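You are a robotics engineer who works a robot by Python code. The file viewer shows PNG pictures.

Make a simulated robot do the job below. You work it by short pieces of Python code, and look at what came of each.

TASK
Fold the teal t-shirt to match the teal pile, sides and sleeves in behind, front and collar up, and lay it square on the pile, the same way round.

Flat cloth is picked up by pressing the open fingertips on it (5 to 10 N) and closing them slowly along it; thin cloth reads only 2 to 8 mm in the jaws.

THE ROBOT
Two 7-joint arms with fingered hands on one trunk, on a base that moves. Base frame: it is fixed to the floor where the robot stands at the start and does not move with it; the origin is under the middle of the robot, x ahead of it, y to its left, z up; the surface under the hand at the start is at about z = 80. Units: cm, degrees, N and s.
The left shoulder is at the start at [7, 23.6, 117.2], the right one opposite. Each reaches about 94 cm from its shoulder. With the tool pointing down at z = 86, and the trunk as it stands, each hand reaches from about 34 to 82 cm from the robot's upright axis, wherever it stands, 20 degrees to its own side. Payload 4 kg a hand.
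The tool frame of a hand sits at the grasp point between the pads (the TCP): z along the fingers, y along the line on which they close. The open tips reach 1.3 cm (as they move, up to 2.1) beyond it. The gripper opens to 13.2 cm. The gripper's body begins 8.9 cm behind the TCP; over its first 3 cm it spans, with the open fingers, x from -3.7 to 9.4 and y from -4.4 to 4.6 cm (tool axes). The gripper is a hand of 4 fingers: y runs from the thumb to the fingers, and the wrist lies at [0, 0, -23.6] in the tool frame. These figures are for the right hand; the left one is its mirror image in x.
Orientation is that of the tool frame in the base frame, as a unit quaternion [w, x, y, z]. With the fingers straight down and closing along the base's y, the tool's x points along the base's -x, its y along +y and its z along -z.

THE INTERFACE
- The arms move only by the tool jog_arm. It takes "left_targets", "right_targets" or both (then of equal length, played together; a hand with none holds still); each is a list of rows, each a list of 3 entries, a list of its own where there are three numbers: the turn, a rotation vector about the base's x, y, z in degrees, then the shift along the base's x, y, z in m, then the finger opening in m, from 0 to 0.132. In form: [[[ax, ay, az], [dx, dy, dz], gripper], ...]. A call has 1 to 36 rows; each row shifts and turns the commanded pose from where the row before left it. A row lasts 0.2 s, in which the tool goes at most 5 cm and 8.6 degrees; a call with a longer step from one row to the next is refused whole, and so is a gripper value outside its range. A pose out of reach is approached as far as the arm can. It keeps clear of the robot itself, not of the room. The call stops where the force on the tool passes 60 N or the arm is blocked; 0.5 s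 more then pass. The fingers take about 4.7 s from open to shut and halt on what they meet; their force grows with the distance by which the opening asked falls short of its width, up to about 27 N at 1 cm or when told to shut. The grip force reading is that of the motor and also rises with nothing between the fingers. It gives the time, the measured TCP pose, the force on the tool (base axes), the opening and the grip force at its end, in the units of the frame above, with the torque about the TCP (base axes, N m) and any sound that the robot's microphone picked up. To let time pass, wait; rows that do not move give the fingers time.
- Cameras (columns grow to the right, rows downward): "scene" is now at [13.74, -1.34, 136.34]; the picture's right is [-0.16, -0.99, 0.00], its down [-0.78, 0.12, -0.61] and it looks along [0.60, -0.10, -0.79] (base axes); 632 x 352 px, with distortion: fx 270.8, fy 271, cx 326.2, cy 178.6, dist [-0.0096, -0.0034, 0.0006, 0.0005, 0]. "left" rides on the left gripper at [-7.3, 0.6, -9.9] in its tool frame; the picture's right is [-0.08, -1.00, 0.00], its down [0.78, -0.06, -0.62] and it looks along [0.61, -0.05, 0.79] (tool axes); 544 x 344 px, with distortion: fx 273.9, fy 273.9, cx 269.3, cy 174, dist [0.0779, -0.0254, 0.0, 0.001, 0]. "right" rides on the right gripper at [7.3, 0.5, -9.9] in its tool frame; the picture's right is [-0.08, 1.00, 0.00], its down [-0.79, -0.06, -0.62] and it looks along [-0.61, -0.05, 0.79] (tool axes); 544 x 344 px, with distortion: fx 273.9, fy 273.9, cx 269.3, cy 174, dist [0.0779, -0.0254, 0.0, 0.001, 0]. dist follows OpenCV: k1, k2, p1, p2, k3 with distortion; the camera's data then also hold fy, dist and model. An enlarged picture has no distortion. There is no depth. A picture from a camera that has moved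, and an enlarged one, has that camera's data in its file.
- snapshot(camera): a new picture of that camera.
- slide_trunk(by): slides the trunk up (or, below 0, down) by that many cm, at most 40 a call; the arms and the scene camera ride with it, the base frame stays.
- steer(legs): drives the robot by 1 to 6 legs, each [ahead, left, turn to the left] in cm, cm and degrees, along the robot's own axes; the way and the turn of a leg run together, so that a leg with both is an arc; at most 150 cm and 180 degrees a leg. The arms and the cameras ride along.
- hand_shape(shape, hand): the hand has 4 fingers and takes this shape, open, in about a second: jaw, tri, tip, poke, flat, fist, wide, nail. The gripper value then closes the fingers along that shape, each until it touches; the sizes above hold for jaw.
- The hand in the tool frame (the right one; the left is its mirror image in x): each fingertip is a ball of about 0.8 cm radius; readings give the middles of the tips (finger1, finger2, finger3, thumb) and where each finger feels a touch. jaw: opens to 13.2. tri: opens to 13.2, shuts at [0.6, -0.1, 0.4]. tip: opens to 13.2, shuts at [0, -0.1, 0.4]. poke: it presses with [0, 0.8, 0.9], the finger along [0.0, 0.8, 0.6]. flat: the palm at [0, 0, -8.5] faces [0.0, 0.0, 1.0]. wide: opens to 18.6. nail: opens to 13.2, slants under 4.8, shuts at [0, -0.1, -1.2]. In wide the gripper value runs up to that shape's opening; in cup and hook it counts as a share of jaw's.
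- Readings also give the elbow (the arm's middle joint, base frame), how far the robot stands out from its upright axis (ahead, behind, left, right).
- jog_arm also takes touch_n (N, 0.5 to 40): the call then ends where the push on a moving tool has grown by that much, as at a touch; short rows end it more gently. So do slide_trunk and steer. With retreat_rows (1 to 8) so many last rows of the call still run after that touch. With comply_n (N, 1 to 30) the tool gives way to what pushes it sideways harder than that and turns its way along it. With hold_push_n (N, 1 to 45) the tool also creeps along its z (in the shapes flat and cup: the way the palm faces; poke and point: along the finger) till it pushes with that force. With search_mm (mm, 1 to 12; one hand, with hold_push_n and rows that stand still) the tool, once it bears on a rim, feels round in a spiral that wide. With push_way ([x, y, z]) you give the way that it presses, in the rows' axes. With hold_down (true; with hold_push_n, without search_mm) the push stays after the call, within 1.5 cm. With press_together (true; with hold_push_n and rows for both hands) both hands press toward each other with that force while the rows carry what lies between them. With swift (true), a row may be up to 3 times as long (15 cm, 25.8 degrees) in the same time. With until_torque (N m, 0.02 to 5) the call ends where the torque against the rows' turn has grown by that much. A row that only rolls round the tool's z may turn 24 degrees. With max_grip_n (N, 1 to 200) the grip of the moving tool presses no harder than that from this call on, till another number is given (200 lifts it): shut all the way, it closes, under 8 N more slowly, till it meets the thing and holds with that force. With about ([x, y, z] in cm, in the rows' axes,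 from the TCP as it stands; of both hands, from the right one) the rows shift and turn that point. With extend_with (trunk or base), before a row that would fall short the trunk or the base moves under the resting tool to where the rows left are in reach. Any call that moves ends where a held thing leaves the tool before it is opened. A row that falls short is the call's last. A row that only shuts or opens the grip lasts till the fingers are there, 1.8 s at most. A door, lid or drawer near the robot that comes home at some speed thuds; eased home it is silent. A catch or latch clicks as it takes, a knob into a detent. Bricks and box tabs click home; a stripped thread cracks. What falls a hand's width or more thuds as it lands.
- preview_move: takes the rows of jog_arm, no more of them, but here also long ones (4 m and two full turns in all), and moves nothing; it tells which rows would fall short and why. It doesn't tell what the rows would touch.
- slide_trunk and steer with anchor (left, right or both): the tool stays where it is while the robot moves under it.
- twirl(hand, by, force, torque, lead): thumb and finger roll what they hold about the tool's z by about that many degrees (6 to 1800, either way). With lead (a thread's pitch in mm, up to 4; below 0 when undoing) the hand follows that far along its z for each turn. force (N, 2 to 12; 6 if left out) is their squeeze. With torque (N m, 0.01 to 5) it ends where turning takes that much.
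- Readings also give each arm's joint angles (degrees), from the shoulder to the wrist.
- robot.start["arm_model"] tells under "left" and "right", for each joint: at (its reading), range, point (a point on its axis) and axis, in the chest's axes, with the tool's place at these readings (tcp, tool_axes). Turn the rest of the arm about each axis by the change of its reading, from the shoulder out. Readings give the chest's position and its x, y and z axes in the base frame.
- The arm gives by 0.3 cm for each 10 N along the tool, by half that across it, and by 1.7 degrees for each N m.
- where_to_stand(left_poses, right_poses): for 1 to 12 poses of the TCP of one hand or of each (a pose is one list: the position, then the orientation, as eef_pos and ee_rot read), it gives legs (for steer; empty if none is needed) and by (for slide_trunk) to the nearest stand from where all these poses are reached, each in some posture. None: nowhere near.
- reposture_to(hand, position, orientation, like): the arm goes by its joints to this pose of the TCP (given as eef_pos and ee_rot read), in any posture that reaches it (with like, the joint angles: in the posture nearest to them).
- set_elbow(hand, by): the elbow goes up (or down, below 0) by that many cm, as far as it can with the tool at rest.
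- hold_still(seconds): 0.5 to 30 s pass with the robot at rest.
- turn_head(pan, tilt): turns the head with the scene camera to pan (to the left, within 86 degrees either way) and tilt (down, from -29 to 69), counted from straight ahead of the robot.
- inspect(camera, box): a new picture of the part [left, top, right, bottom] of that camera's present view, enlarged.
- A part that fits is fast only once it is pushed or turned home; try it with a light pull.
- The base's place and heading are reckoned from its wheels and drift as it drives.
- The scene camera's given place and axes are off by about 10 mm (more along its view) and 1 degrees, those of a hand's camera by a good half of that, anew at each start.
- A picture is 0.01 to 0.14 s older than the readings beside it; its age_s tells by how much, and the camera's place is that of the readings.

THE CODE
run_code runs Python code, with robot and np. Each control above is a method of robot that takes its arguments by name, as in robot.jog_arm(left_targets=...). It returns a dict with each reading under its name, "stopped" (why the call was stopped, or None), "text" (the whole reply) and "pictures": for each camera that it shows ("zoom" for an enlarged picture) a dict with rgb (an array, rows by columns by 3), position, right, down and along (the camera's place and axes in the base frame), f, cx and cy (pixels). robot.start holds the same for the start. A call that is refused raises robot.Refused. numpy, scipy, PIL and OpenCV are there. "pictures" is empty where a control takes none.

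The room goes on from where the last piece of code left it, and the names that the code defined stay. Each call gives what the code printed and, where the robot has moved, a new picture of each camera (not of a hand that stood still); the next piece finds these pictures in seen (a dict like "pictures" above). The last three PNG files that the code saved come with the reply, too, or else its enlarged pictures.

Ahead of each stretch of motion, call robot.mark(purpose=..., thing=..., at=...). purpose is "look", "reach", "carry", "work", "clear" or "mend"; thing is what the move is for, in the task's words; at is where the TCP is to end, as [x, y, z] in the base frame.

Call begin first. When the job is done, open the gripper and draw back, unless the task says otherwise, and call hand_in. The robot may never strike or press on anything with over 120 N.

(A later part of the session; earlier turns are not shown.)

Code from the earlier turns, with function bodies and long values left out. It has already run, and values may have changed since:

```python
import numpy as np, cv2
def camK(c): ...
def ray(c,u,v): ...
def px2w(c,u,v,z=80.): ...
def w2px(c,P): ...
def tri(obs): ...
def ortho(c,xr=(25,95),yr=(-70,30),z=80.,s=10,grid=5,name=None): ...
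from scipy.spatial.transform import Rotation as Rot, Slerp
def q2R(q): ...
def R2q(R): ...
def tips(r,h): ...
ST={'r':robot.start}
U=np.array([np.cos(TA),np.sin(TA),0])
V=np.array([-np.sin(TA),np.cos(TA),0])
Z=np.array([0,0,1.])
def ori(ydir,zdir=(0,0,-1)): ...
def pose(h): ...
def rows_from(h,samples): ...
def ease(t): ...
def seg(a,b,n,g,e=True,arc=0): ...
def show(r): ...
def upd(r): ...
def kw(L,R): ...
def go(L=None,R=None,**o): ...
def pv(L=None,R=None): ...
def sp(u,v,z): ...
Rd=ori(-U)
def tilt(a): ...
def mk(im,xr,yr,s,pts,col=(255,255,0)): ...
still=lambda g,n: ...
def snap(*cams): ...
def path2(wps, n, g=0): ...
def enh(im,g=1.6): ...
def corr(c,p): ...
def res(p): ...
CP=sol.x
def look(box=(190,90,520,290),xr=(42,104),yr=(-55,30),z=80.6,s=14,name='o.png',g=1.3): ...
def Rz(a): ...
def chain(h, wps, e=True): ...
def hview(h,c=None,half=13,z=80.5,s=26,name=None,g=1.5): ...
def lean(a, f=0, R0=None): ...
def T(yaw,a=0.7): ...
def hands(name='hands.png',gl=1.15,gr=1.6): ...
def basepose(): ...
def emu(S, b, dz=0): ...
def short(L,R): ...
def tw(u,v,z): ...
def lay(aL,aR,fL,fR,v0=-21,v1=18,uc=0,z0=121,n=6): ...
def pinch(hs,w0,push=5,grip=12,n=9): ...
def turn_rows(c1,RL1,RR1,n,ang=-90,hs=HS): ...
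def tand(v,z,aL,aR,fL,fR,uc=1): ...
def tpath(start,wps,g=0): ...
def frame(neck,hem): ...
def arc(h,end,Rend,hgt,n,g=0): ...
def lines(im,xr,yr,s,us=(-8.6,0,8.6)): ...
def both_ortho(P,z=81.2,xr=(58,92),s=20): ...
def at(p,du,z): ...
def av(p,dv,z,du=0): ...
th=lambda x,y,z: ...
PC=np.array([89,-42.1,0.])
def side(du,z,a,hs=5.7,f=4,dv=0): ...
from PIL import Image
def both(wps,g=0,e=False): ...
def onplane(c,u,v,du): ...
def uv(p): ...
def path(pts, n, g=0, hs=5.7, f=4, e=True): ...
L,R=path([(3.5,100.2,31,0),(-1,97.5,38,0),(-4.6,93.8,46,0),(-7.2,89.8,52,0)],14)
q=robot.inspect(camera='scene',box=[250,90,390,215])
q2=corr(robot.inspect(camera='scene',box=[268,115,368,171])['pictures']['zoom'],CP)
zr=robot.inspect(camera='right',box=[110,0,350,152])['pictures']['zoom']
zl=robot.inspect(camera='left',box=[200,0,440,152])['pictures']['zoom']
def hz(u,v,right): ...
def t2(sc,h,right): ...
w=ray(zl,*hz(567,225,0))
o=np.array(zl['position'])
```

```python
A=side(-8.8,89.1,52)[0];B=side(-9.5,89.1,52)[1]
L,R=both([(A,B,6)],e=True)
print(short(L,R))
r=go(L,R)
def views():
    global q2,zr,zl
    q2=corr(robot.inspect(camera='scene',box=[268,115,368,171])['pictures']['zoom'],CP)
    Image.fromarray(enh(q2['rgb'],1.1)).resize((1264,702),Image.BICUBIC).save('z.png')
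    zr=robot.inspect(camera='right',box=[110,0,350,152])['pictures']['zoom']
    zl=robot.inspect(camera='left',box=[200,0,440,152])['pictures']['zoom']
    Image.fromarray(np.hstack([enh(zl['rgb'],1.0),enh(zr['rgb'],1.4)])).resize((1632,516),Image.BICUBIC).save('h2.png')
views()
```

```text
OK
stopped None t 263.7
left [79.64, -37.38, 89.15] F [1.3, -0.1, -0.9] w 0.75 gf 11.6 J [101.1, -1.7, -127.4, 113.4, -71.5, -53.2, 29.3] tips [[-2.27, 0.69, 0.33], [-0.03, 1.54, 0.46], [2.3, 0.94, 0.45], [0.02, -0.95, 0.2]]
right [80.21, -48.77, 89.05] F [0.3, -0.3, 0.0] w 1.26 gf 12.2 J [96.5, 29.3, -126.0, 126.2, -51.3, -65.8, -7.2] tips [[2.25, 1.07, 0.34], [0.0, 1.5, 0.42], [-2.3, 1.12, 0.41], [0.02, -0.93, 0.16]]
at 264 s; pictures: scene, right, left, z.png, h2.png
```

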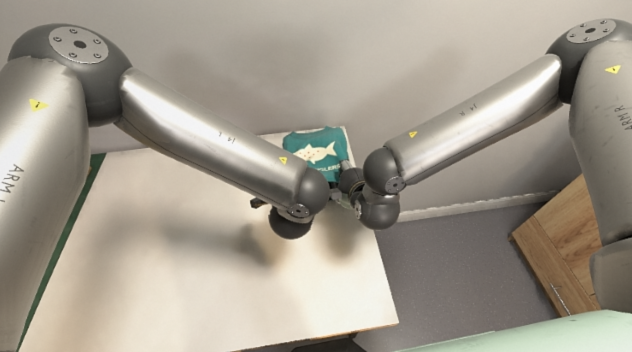

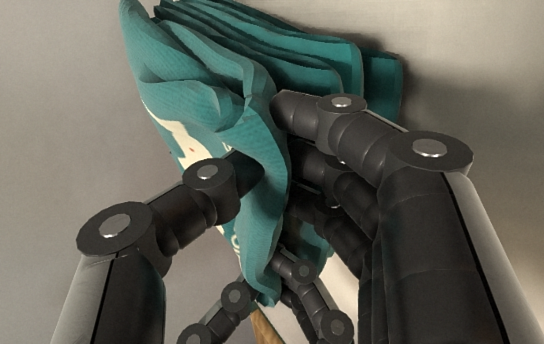

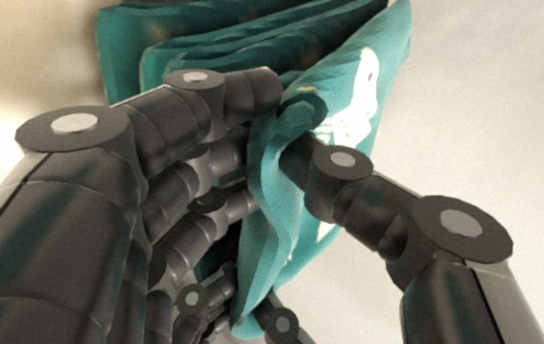

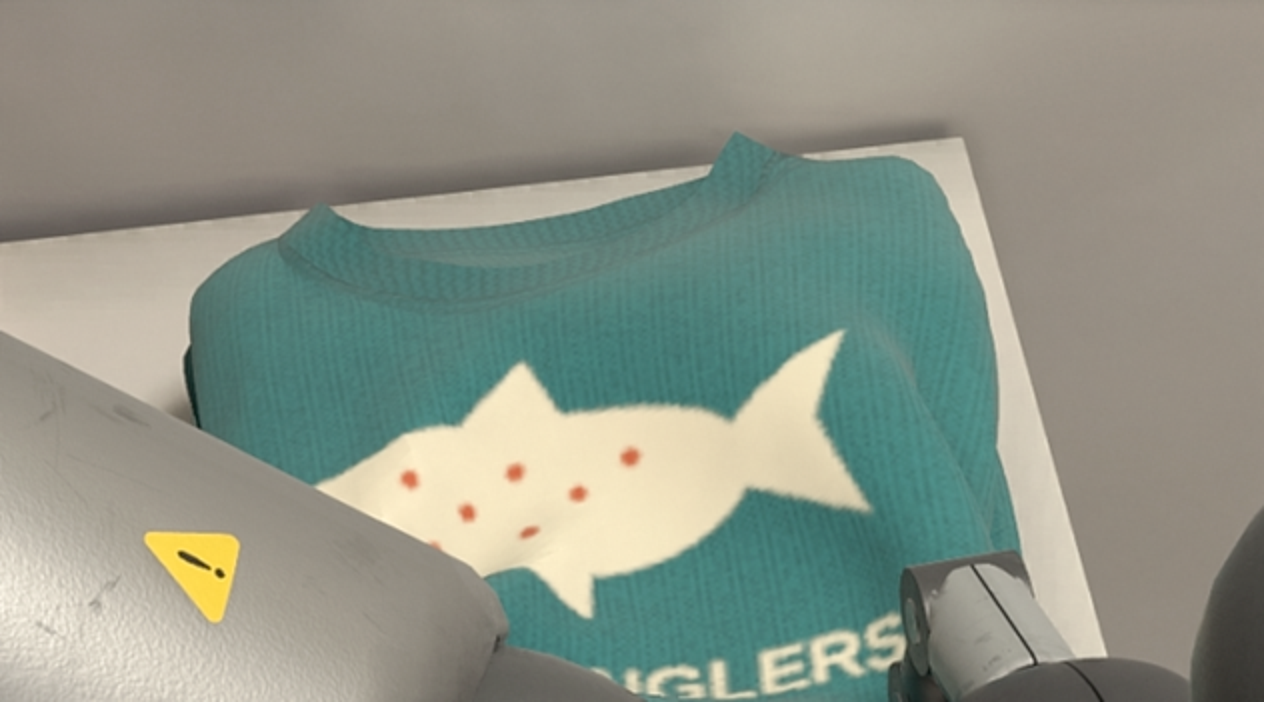

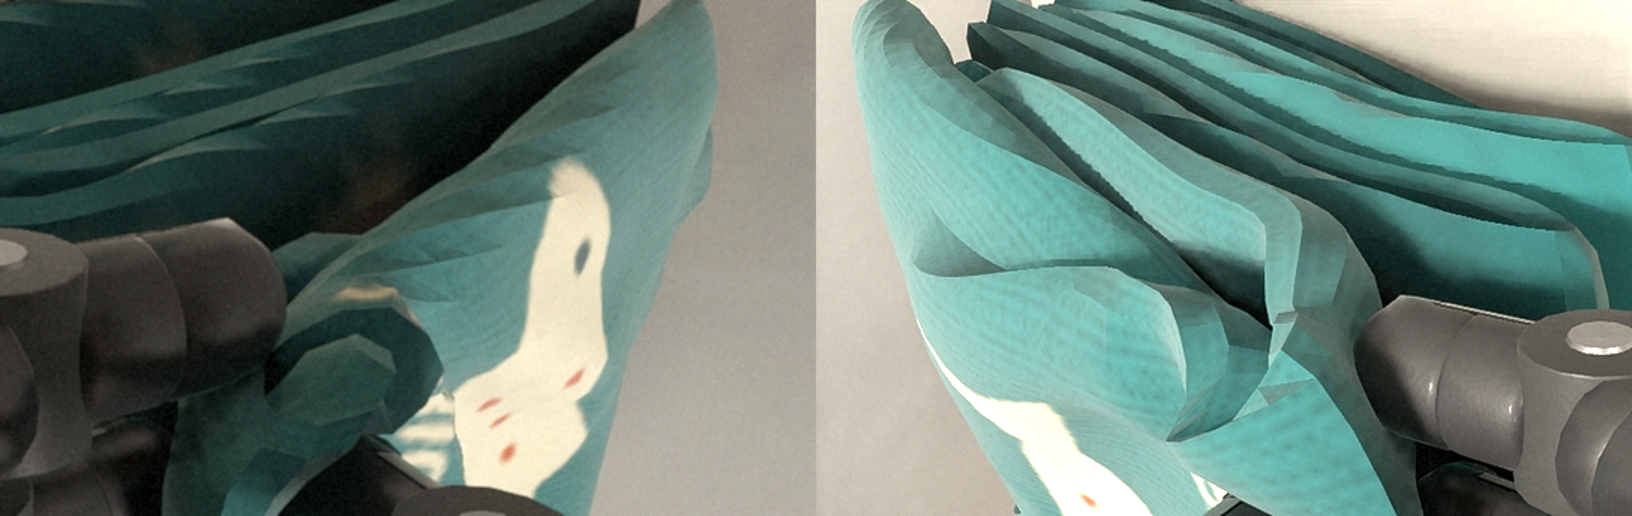

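```python
for z in (86,87,88,89): print(z,[uv(px2w(q2,u/2,v/2,z)).tolist() for u,v in [(322,205),(738,132),(200,290),(925,168),(998,400),(522,362)]])
print('Rcorner',t2((915,162),(890,3),1),t2((900,158),(862,15),1))
print('tail tip',t2((872,512),(1060,403),1))
print('Lcorner',t2((205,280),(695,3),0))
zr2=robot.inspect(camera='right',box=[60,0,460,253])['pictures']['zoom']
zl2=robot.inspect(camera='left',box=[60,0,460,253])['pictures']['zoom']
Image.fromarray(np.hstack([enh(zl2['rgb'],1.1),enh(zr2['rgb'],1.4)])).resize((1632,516),Image.BICUBIC).save('h2.png')
```

```text
86 [[13.14, 5.57, 86.0], [14.01, -5.09, 86.0], [10.64, 8.78, 86.0], [11.87, -9.51, 86.0], [3.66, -9.64, 86.0], [6.84, 1.32, 86.0]]
87 [[12.04, 5.56, 87.0], [12.89, -4.92, 87.0], [9.57, 8.71, 87.0], [10.79, -9.26, 87.0], [2.71, -9.39, 87.0], [5.84, 1.38, 87.0]]
88 [[10.93, 5.55, 88.0], [11.77, -4.75, 88.0], [8.51, 8.65, 88.0], [9.71, -9.01, 88.0], [1.77, -9.14, 88.0], [4.85, 1.45, 88.0]]
89 [[9.83, 5.54, 89.0], [10.65, -4.58, 89.0], [7.45, 8.58, 89.0], [8.62, -8.76, 89.0], [0.83, -8.89, 89.0], [3.85, 1.51, 89.0]]
Rcorner (array([11.49, -9.3 , 86.72]), array([0.17, 0.17])) (array([11.09, -9.02, 87.44]), array([0.41, 0.41]))
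tail tip (array([-2.7 , -5.41, 89.94]), array([0.15, 0.15]))
Lcorner (array([10.25,  9.19, 86.98]), array([0.64, 0.64]))
at 264 s; pictures: h2.png
```

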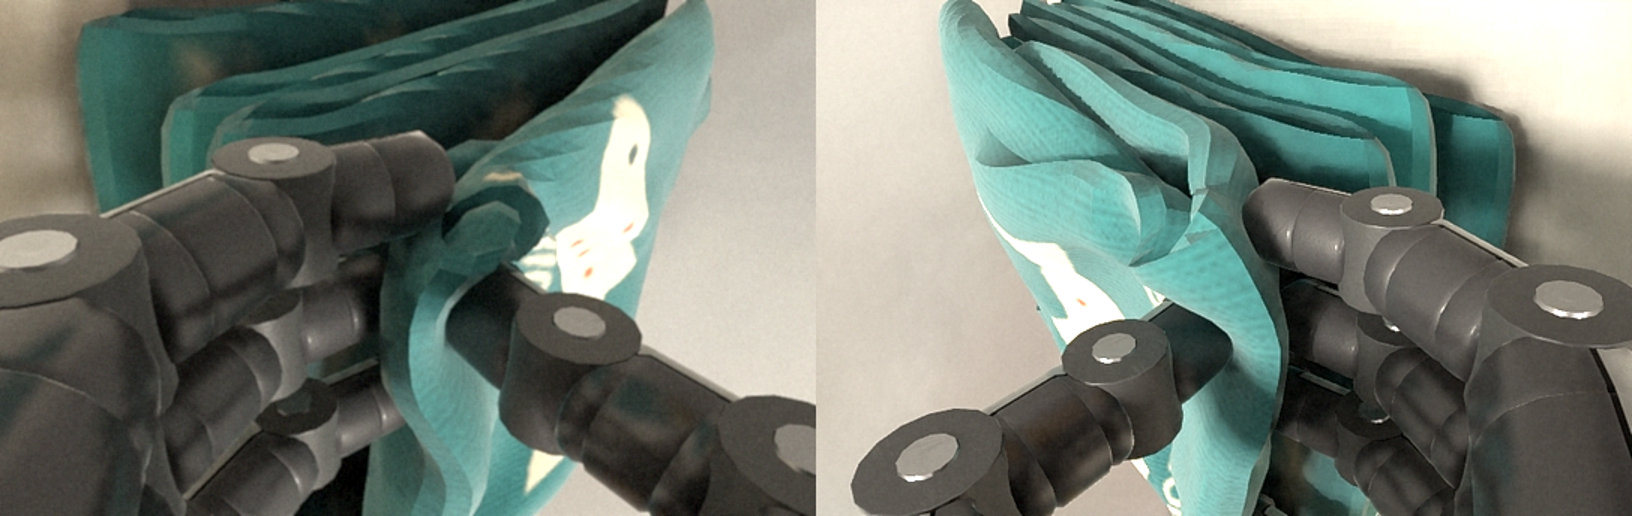

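```python
def sd(dl,dr,z,a,**k): return side(dl,z,a,**k)[0],side(dr,z,a,**k)[1]
W=[(*sd(-8.8,-9.5,89.4,52),3,2.6),(*sd(-9.0,-9.7,90.0,52),3,4.3),(*sd(-9.8,-10.4,90.4,52),3,6.0),(*sd(-13,-13.3,90.4,51),4,6.5),(*sd(-17.5,-17.5,91.5,48),4,6.5)]
L,R=both(W)
print(short(L,R))
robot.mark(purpose='clear',thing='folded teal t-shirt on the pile',at=[float(x) for x in W[-1][1][0]])
r=go(L,R)
P=hands()
q=robot.inspect(camera='scene',box=[250,105,390,215])
Image.fromarray(enh(q['pictures']['zoom']['rgb'],1.2)).resize((1264,702),Image.BICUBIC).save('z.png')
```

```text
OK
stopped None t 269.1
left [71.12, -38.32, 91.5] F [1.2, 0.2, -0.9] w 6.43 gf 0.0 J [112.1, -15.9, -128.4, 127.1, -79.7, -41.1, 57.5] tips [[-2.37, 3.99, 0.47], [-0.05, 3.98, 0.47], [2.33, 4.11, 0.51], [-0.04, -4.17, 0.34]]
right [72.23, -49.66, 91.47] F [-0.2, -1.0, 0.2] w 6.39 gf 0.0 J [2.6, 20.5, -21.1, 140.2, -67.2, -87.8, -83.9] tips [[2.29, 4.04, 0.45], [0.1, 3.95, 0.46], [-2.33, 4.02, 0.48], [0.04, -4.29, 0.41]]
at 269 s; pictures: scene, right, left, hands.png, z.png
```

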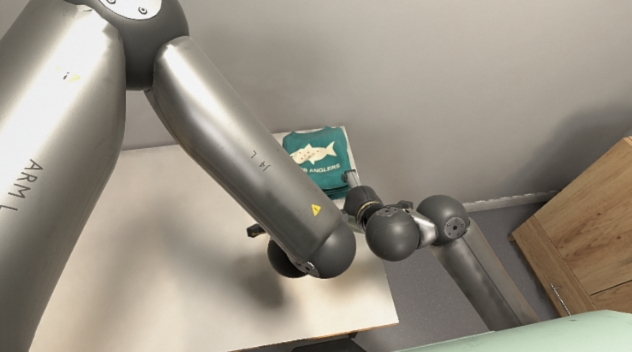

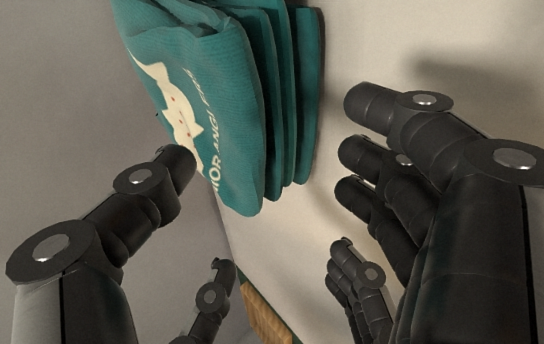

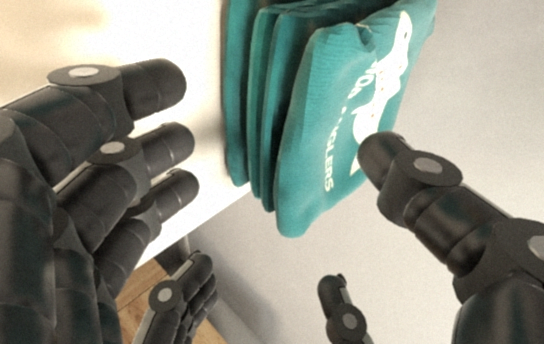

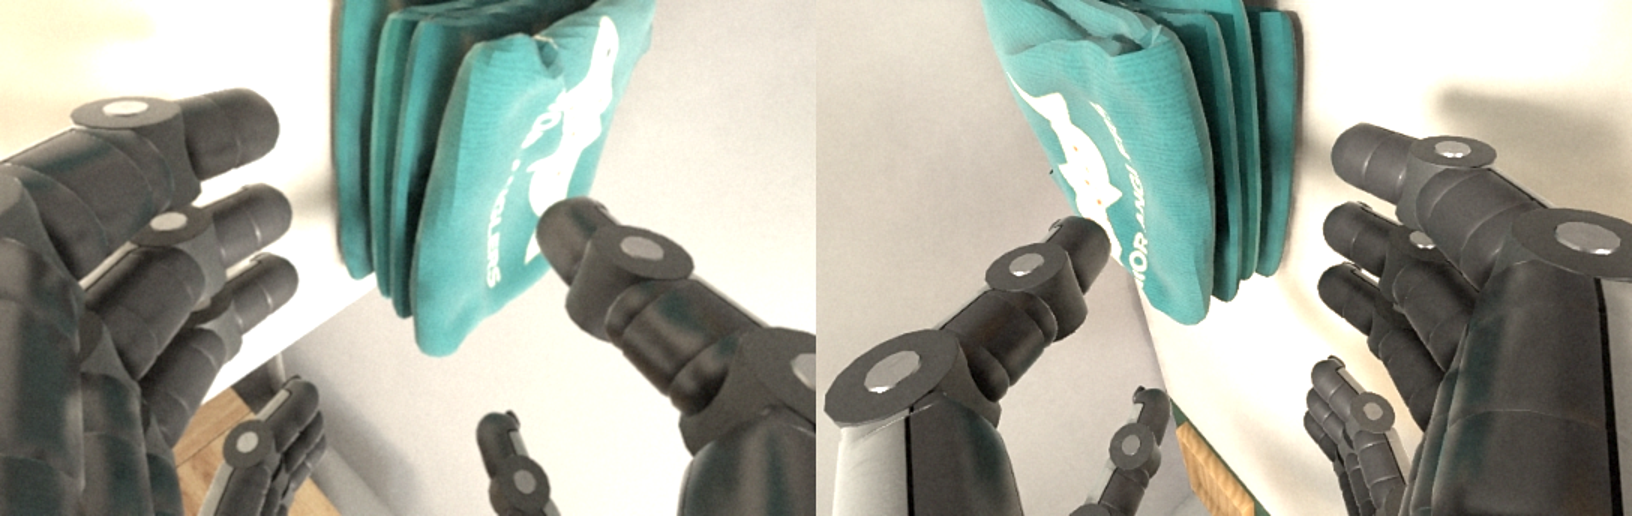

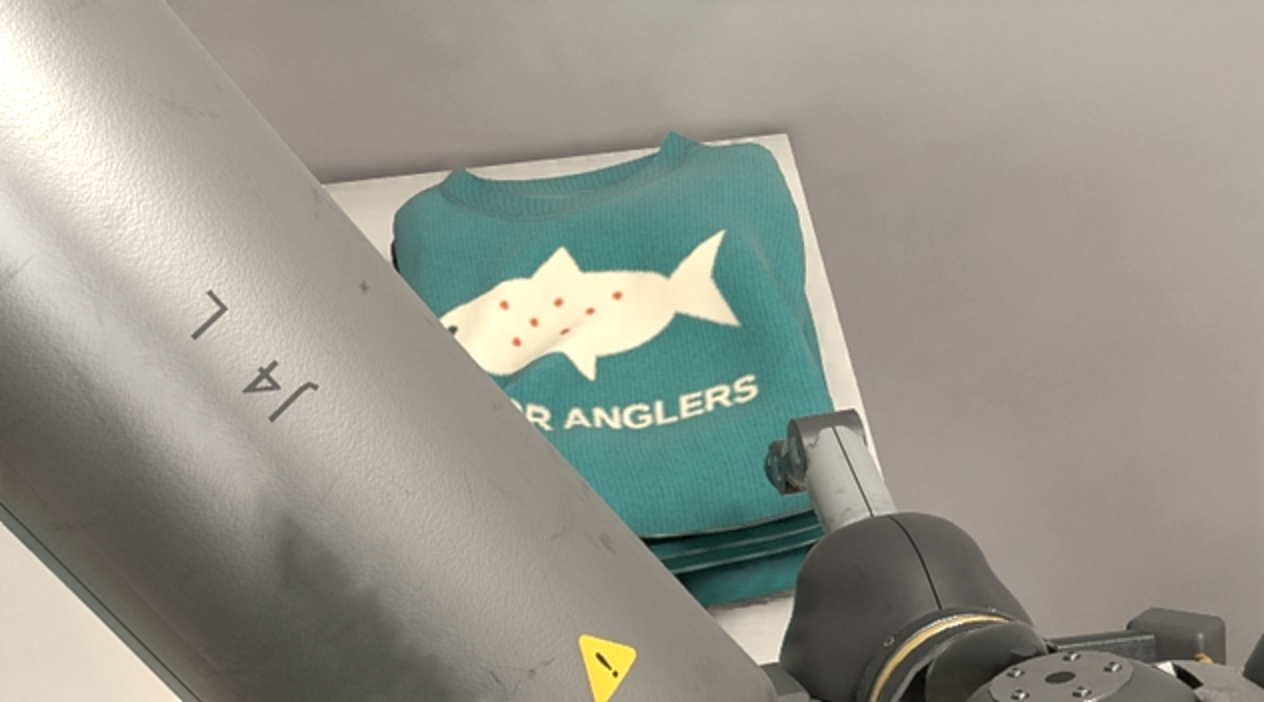

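```python
r=ST['r'];print(r['left_elbow'],r['right_elbow'],r['chest position'] if 'chest position' in r else '')
for du,z,a,hs in [(-17,104,30,19),(-15,104,30,20),(-18,102,35,20)]:
    L,R=both([(*side(du,z,a,hs=hs,f=0),10,6.5)],e=True)
    print(du,z,a,hs,short(L,R))
zr2=robot.inspect(camera='right',box=[60,0,460,253])['pictures']['zoom']
zl2=robot.inspect(camera='left',box=[120,0,520,253])['pictures']['zoom']
Image.fromarray(np.hstack([enh(zl2['rgb'],0.9),enh(zr2['rgb'],1.4)])).resize((1632,516),Image.BICUBIC).save('h2.png')
```

```text
[61.3, -27.5, 134.6] [39.49, -76.29, 91.31] [24.94, -43.06, 124.05]
-17 104 30 19 right: row 3, 4, 5, 6, 7, 8, 9, 10 (row 3: the arm would meet the robot's body; short by 0.7 cm and 1.0 degrees
-15 104 30 20 right: row 6, 7, 8, 9, 10 (row 6: joint 4, 5, 7 at its end; short by 1.3 cm and 2.0 degrees
-18 102 35 20 right: row 3, 4, 5, 6, 7, 8, 9, 10 (row 3: joint 4 at its end; short by 0.8 cm and 1.0 degrees
at 269 s; pictures: scene, h2.png
```

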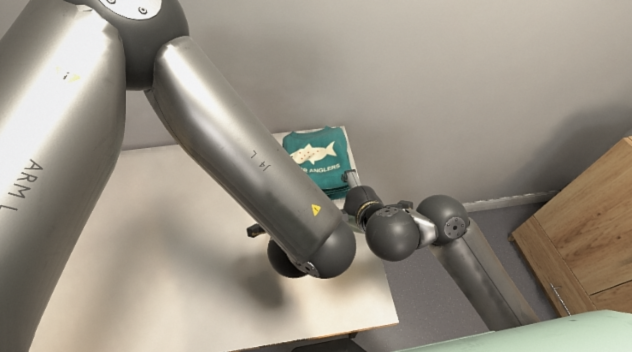

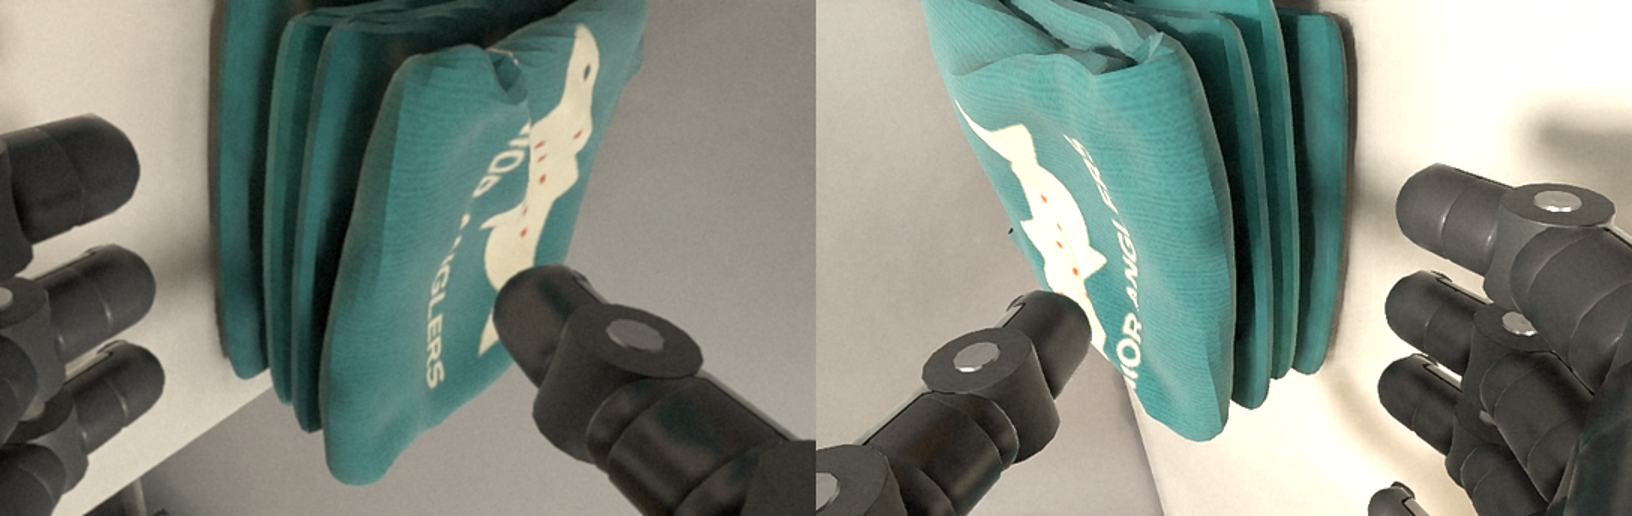

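```python
A=side(-14,104,28,hs=21,f=0)[0]
for du,z,a,hs,f,yaw in [(-13,100,50,18,4,0),(-12,102,55,20,0,0),(-12,102,50,20,-10,0),(-10,102,45,20,-10,0),(-12,102,50,20,0,15),(-12,102,50,20,0,-15),(-8,102,40,22,0,0),(-8,102,40,22,-15,0),(-14,101,60,22,0,0)]:
    B=side(du,z,a,hs=hs,f=f)[1];B=(B[0],Rz(yaw)*B[1])
    L,R=both([(A,B,10,6.5)],e=True)
    print(du,z,a,hs,f,yaw,short(L,R))
```

```text
-13 100 50 18 4 0 right: row 6, 7, 8, 9 (row 6: joint 4, 5, 7 at its end; short by 1.0 cm and 1.0 degrees
-12 102 55 20 0 0 right: row 5, 6, 7, 8, 9, 10 (row 5: the arm would meet the robot's body; short by 1.9 cm and 1.0 degrees
-12 102 50 20 -10 0 OK
-10 102 45 20 -10 0 OK
-12 102 50 20 0 15 right: row 4, 5, 6, 7, 8, 9, 10 (row 4: the arm would meet the robot's body; short by 1.5 cm and 1.0 degrees
-12 102 50 20 0 -15 OK
-8 102 40 22 0 0 right: row 6, 7, 8, 9, 10 (row 6: the arm would meet the robot's body; short by 0.5 cm and 0.0 degrees
-8 102 40 22 -15 0 OK
-14 101 60 22 0 0 right: row 4, 5, 6, 7, 8, 9, 10 (row 4: joint 4 at its end; short by 1.8 cm and 1.0 degrees
at 269 s; pictures: scene
```

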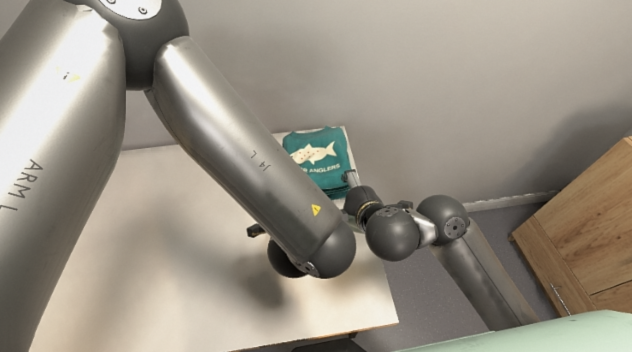

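```python
A=side(-14,104,28,hs=21,f=0)[0];B=side(-12,102,50,hs=20,f=-10)[1]
L,R=both([(A,B,10,6.5)],e=True)
print(short(L,R))
robot.mark(purpose='clear',thing='folded teal t-shirt on the pile',at=[float(x) for x in B[0]])
r=go(L,R)
P=hands(gl=1.0,gr=1.3)
q=corr(robot.inspect(camera='scene',box=[255,115,380,212])['pictures']['zoom'],CP)
Image.fromarray(enh(q['rgb'],1.2)).resize((1264,702),Image.BICUBIC).save('z.png')
q3=look(box=(255,115,380,212),xr=(72,108),yr=(-58,-26),z=88,s=24,name='o.png',g=1.2)
```

```text
OK
stopped None t 272.4
left [72.75, -22.79, 103.99] F [1.0, -0.1, -0.7] w 6.43 gf 0.0 J [134.9, 32.1, -124.3, 133.7, -62.0, -5.9, 6.3] tips [[-2.37, 3.99, 0.47], [-0.05, 3.98, 0.47], [2.33, 4.11, 0.51], [-0.04, -4.17, 0.34]]
right [79.23, -63.33, 102.06] F [0.0, -1.0, -0.1] w 6.39 gf 0.1 J [5.5, -5.5, 10.0, 143.3, -42.7, -99.3, -149.0] tips [[2.29, 4.04, 0.45], [0.1, 3.95, 0.46], [-2.33, 4.02, 0.48], [0.04, -4.29, 0.41]]
at 272 s; pictures: scene, right, left, hands.png, z.png, o.png
```

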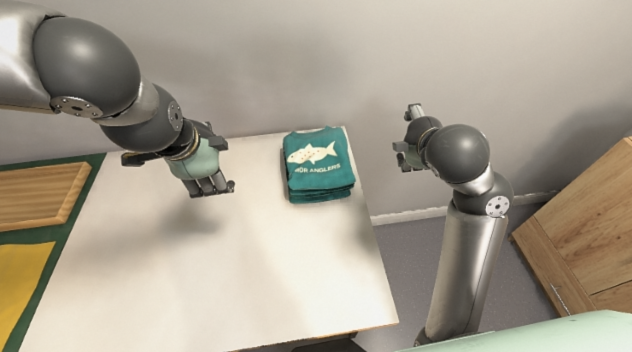

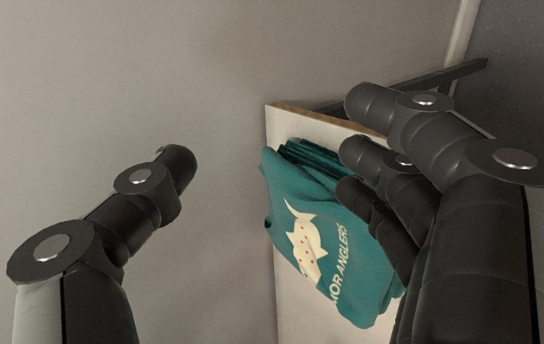

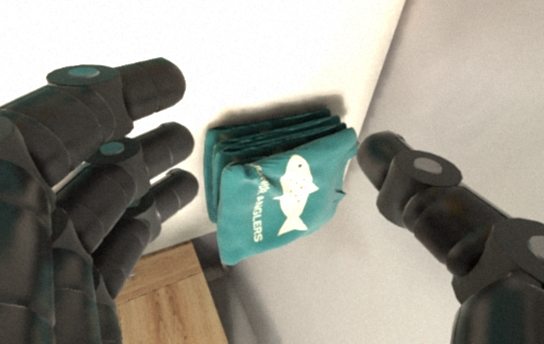

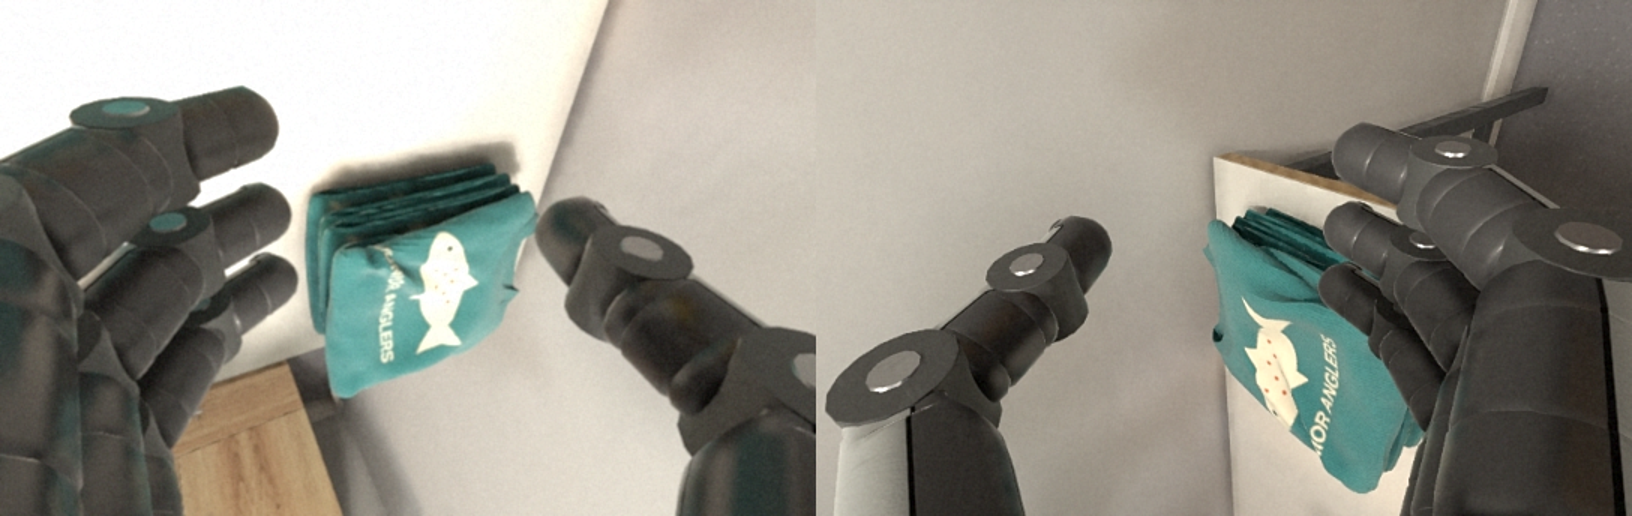

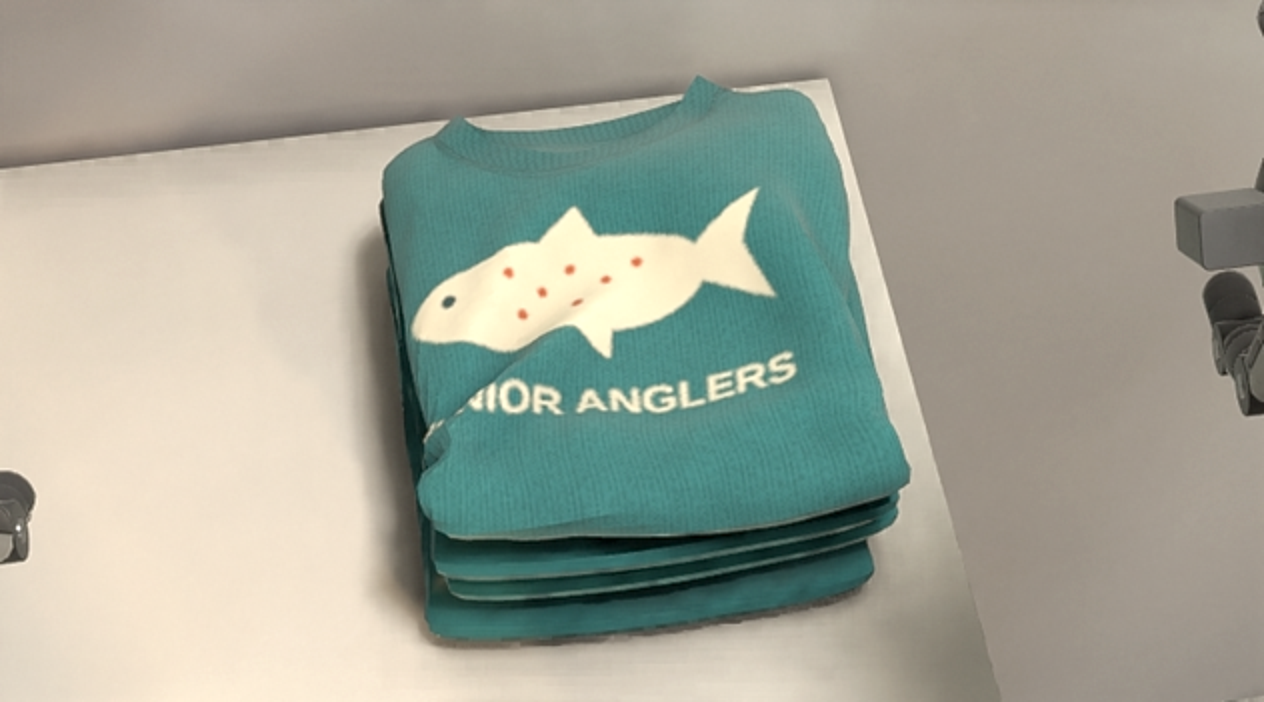

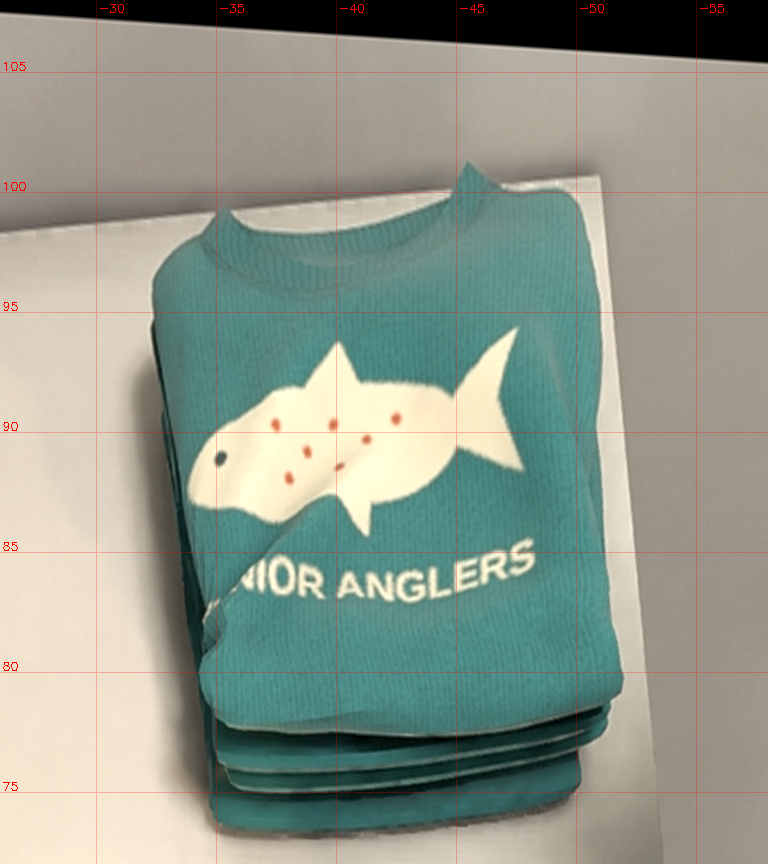

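```python
zl=robot.inspect(camera='left',box=[170,100,410,275])['pictures']['zoom']
zr=robot.inspect(camera='right',box=[220,130,460,335])['pictures']['zoom']
Image.fromarray(enh(zl['rgb'],0.9)).resize((1088,692),Image.BICUBIC).save('zl.png')
Image.fromarray(enh(zr['rgb'],1.4)).resize((1088,692),Image.BICUBIC).save('zr.png')
print(zl['rgb'].shape,zr['rgb'].shape,q['rgb'].shape)
```

```text
(346, 544, 3) (346, 544, 3) (351, 632, 3)
at 272 s; pictures: zl.png, zr.png
```

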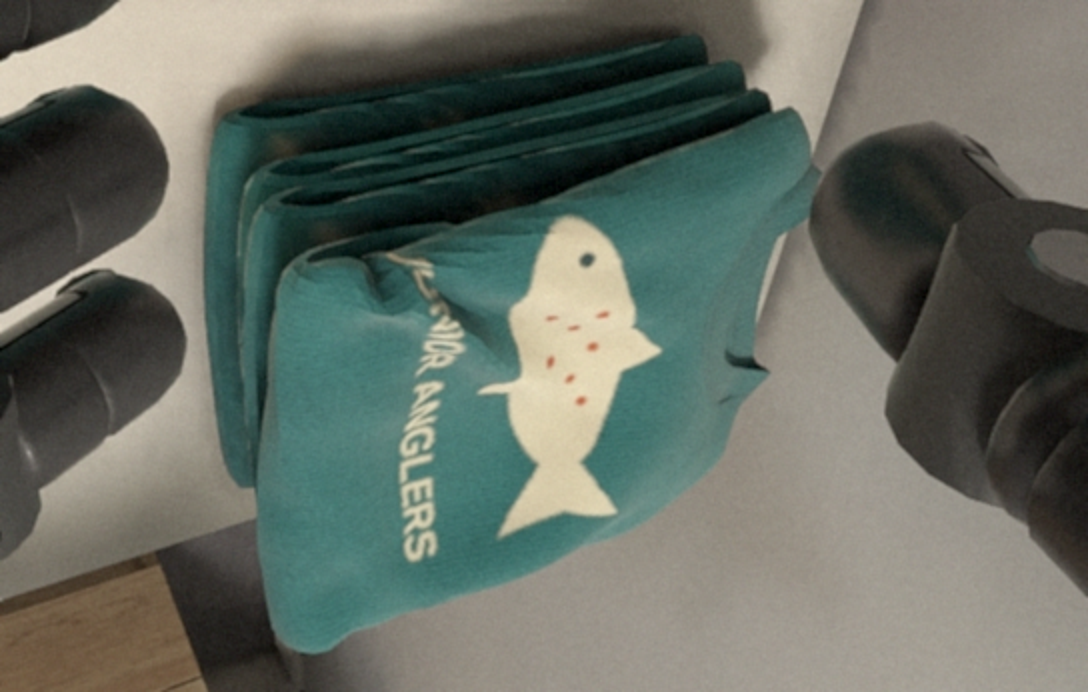

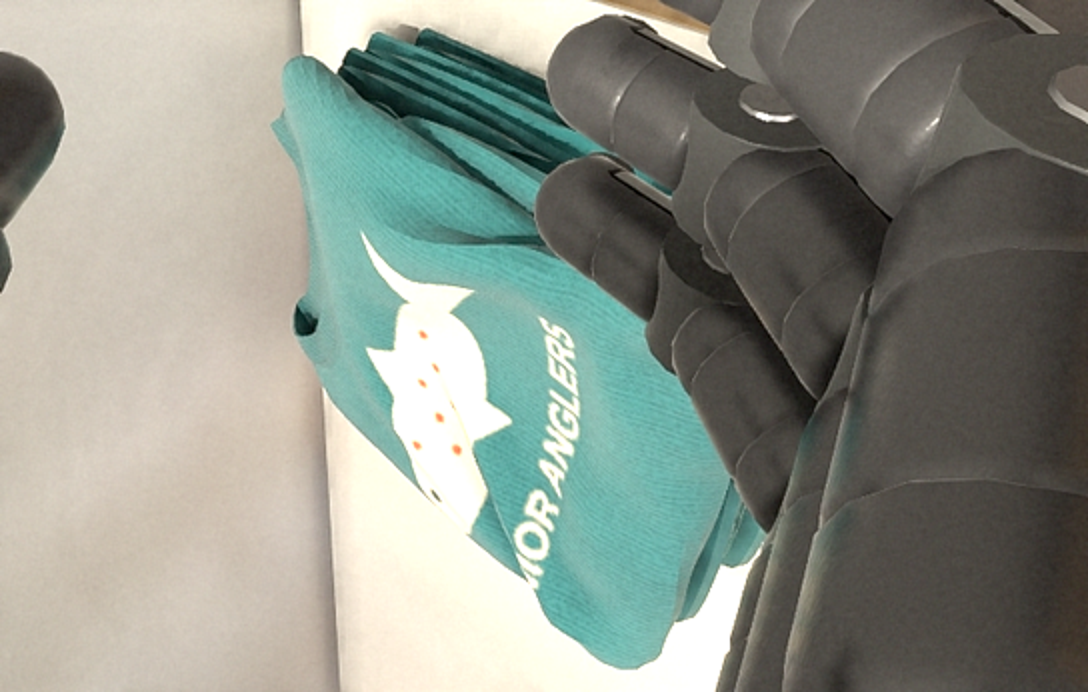

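```python
pts=dict(eye=((448,302),(586,260),None),topfin=((573,206),(661,351),(366,348)),botfin=((610,358),(478,391),(508,422)),
tailup=((759,186),(617,513),(360,231)),taillo=((776,296),(498,538),(475,290)),dot1=((636,262),(581,401),(423,335)),dot2=((508,272),(602,315),(417,445)),dot3=((522,314),(552,319),(457,450)),
S=((793,368),(422,558),(555,322)),O=((518,396),(440,335),(535,543)),neckL=((461,117),(822,168),(298,305)),neckR=((699,76),(768,372),(273,125)),
nearL=((440,533),(290,270),(648,662)),nearR=((908,480),(300,652),None),shL=((386,165),(792,110),None),shR=((805,95),None,(297,57)),
pile_nearL=((440,572),(265,205),(683,618)),pile_shL=((380,203),(762,92),None),pile_botL=((432,632),(222,120),None))
for k,(a,b,c) in pts.items():
    ob=[(cam,p[0]/2,p[1]/2) for cam,p in ((q,a),(zl,b),(zr,c)) if p]
    P_,e=tri(ob);print(k,uv(P_),np.round(e,2))
```

```text
eye [-0.29  6.86 89.  ] [0.02 0.02]
topfin [ 4.    1.37 88.62] [0.28 0.44 0.63]
botfin [-3.34  0.98 87.75] [0.25 0.23 0.44]
tailup [ 2.53 -5.88 89.92] [0.33 0.5  0.7 ]
taillo [-2.74 -5.61 89.32] [0.36 0.42 0.65]
dot1 [ 1.08 -0.73 88.06] [0.3  0.42 0.63]
dot2 [ 0.61  4.33 88.9 ] [0.27 0.33 0.55]
dot3 [-0.93  4.01 88.12] [0.28 0.31 0.54]
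S [-5.86 -5.73 88.89] [0.37 0.43 0.57]
O [-5.51  4.82 88.63] [0.37 0.12 0.44]
neckL [13.29  5.64 85.52] [0.29 0.5  0.75]
neckR [13.53 -5.18 85.99] [0.33 0.62 0.91]
nearL [-10.17   8.09  87.5 ] [0.22 0.01 0.24]
nearR [-11.11  -8.5   89.22] [0.44 0.44]
shL [10.83  8.9  85.9 ] [0.01 0.01]
shR [11.49 -9.33 85.46] [0.72 0.72]
pile_nearL [-9.91  8.48 84.66] [0.27 0.09 0.23]
pile_shL [ 9.82  9.38 84.92] [0.15 0.15]
pile_botL [-9.72  9.28 80.56] [0.26 0.26]
at 272 s; pictures: none, as the robot has not moved
```

```python
def patpose(du,v,zc,a,yaw=0):
    # zc: height of the fingers' backs (tool y=+5, z=0)
    Rr=Rz(yaw)*Rot.from_rotvec(-V*np.radians(a))*Rd
    c=PC+U*du+V*v+Z*zc
    return c-Rr.apply([0,5,0]),Rr
print(Rd.apply([0,1,0]),Rd.apply([0,0,1]))
for a,yaw in [(82,0),(82,-15),(82,-30),(75,0),(75,-15),(82,-60),(82,-90)]:
    p1=patpose(3.5,-4.8,93,a,yaw);p2=patpose(3.5,-4.8,87,a,yaw);p3=patpose(2,4.5,93,a,yaw);p4=patpose(2,4.5,87,a,yaw)
    L=chain('left',[(*p1,6.5,14),(*p2,6.5,3),(*p1,6.5,3),(*p3,6.5,4),(*p4,6.5,3)],e=False)
    print(a,yaw,short(L,None))
```

```text
[-0.99415096 -0.10799936  0.        ] [ 0.  0. -1.]
82 0 OK
82 -15 left: row 24 (row 24: joint 3 at its end; short by 1.9 cm and 0.0 degrees
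82 -30 OK
75 0 OK
75 -15 OK
82 -60 OK
82 -90 OK
at 272 s; pictures: scene
```

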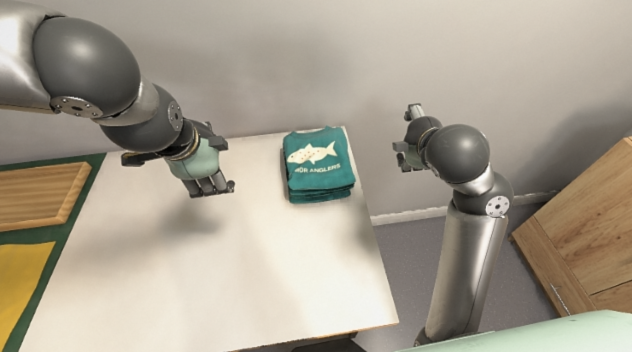

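```python
p1=patpose(3.5,-4.6,93,82,0)
mid=(PC+U*(-6)+V*9+Z*103,Rot.from_rotvec(-V*np.radians(56))*Rd)
robot.mark(purpose='reach',thing='top of the folded teal t-shirt, to pat it flat',at=[float(x) for x in p1[0]])
r=upd(robot.hand_shape(shape='flat',hand='left'));show(r)
print(r['left_shape'],r['left_gripper_width'],r['left_fingertips'])
g=r['left_gripper_width']
L=seg(pose('left'),p1,14,13.2,e=True,arc=1.5)
print(robot.preview_move(**kw(L,None))['text'])
```

```text
stopped None t 273.3
left [72.75, -22.77, 103.98] F [1.0, -0.1, -0.9] w 0.0 gf 0.0 J [134.9, 32.1, -124.3, 133.7, -62.0, -5.9, 6.3] tips [[-2.29, 1.36, 1.35], [-0.02, 3.02, 1.63], [2.22, 1.32, 1.47], [0.01, 2.06, 0.17]]
right [79.26, -63.27, 102.09] F [0.0, -1.0, 0.2] w 6.39 gf 0.1 J [5.6, -5.4, 9.9, 143.2, -42.8, -99.4, -148.9] tips [[2.29, 4.04, 0.45], [0.1, 3.95, 0.46], [-2.33, 4.02, 0.48], [0.04, -4.29, 0.41]]
flat 0.0 [[-2.29, 1.36, 1.35], [-0.02, 3.02, 1.63], [2.22, 1.32, 1.47], [0.01, 2.06, 0.17]]
every row is in reach
left fingertips at the last pose, as now bent (base frame): [[94.6, -43.8, 96.5], [94.8, -46.1, 94.8], [95.2, -48.4, 96.5], [93.6, -46.2, 95.9]]
at 273 s; pictures: scene, left
```

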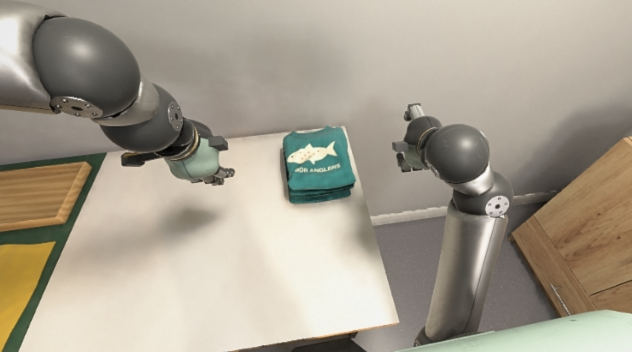

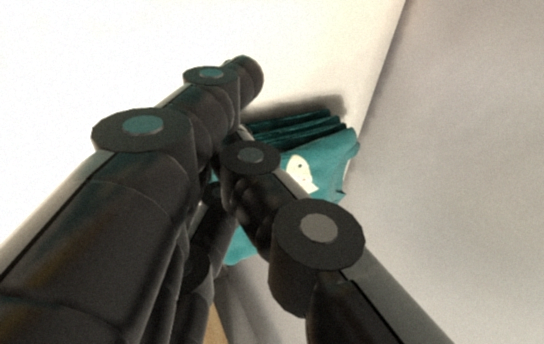

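```python
p1=patpose(4.5,-4.4,91.5,81,0);p2=patpose(4.5,-4.4,85.8,81,0)
L=seg(pose('left'),p1,14,13.2,e=True,arc=2.0)
print(short(L,None))
r=go(L,None)
print(r['left_elbow'])
Image.fromarray(enh(robot.inspect(camera='right',box=[200,110,480,335])['pictures']['zoom']['rgb'],1.4)).resize((1088,692),Image.BICUBIC).save('zr.png')
```

```text
OK
stopped None t 277.4
left [94.73, -45.85, 96.43] F [1.3, 0.3, 0.5] w 12.61 gf 0.1 J [92.4, -16.8, -127.3, 74.8, -67.4, -68.9, 14.0] tips [[-2.24, 0.91, 1.46], [-0.02, 3.02, 1.63], [2.31, 1.02, 1.37], [-0.01, 2.2, -0.39]]
right [79.24, -63.37, 102.04] F [0.1, -0.9, 0.1] w 6.39 gf 0.1 J [5.5, -5.4, 9.8, 143.3, -42.8, -99.4, -148.9] tips [[2.29, 4.04, 0.45], [0.1, 3.95, 0.46], [-2.33, 4.02, 0.48], [0.04, -4.29, 0.41]]
[62.79, -27.89, 123.5]
at 277 s; pictures: scene, left, zr.png
```

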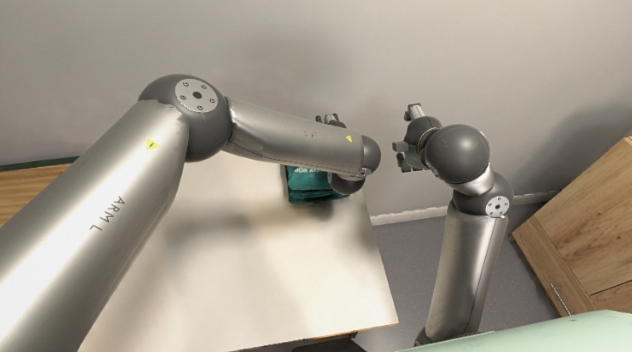

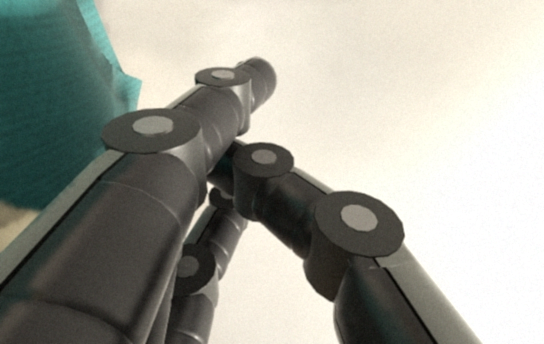

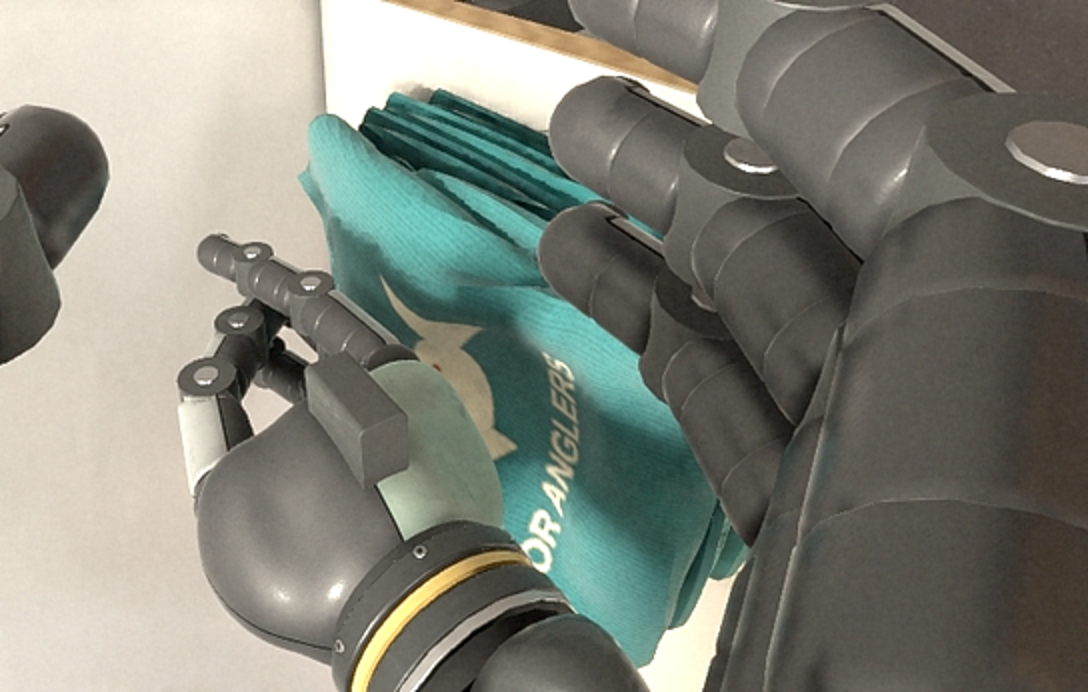

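```python
p2=patpose(4.5,-4.4,84.8,81,0)
robot.mark(purpose='work',thing='pat the folded teal t-shirt flat on the pile',at=[float(x) for x in p2[0]])
L=seg(pose('left'),p2,14,13.2,e=False)
print(short(L,None))
r=go(L,None,touch_n=6)
Image.fromarray(enh(robot.inspect(camera='right',box=[200,110,480,335])['pictures']['zoom']['rgb'],1.4)).resize((1088,692),Image.BICUBIC).save('zr.png')
```

```text
OK
stopped stopped in row 13 (left hand): the force on the tool changed by as much as was asked; the commanded pose now lies on the row's line, as far along as the tool got t 280.4
left [94.7, -45.87, 91.39] F [1.2, 0.2, 1.8] w 12.61 gf 0.1 J [84.2, -12.2, -126.0, 72.5, -47.6, -76.7, -7.5] tips [[-2.24, 0.91, 1.46], [-0.02, 3.05, 1.74], [2.31, 0.84, 1.47], [-0.02, 2.07, 0.25]]
right [79.23, -63.37, 102.05] F [0.1, -1.1, 0.2] w 6.39 gf 0.0 J [5.6, -5.4, 9.8, 143.3, -42.6, -99.5, -149.0] tips [[2.29, 4.04, 0.45], [0.1, 3.95, 0.46], [-2.33, 4.02, 0.48], [0.04, -4.29, 0.41]]
at 280 s; pictures: scene, left, zr.png
```

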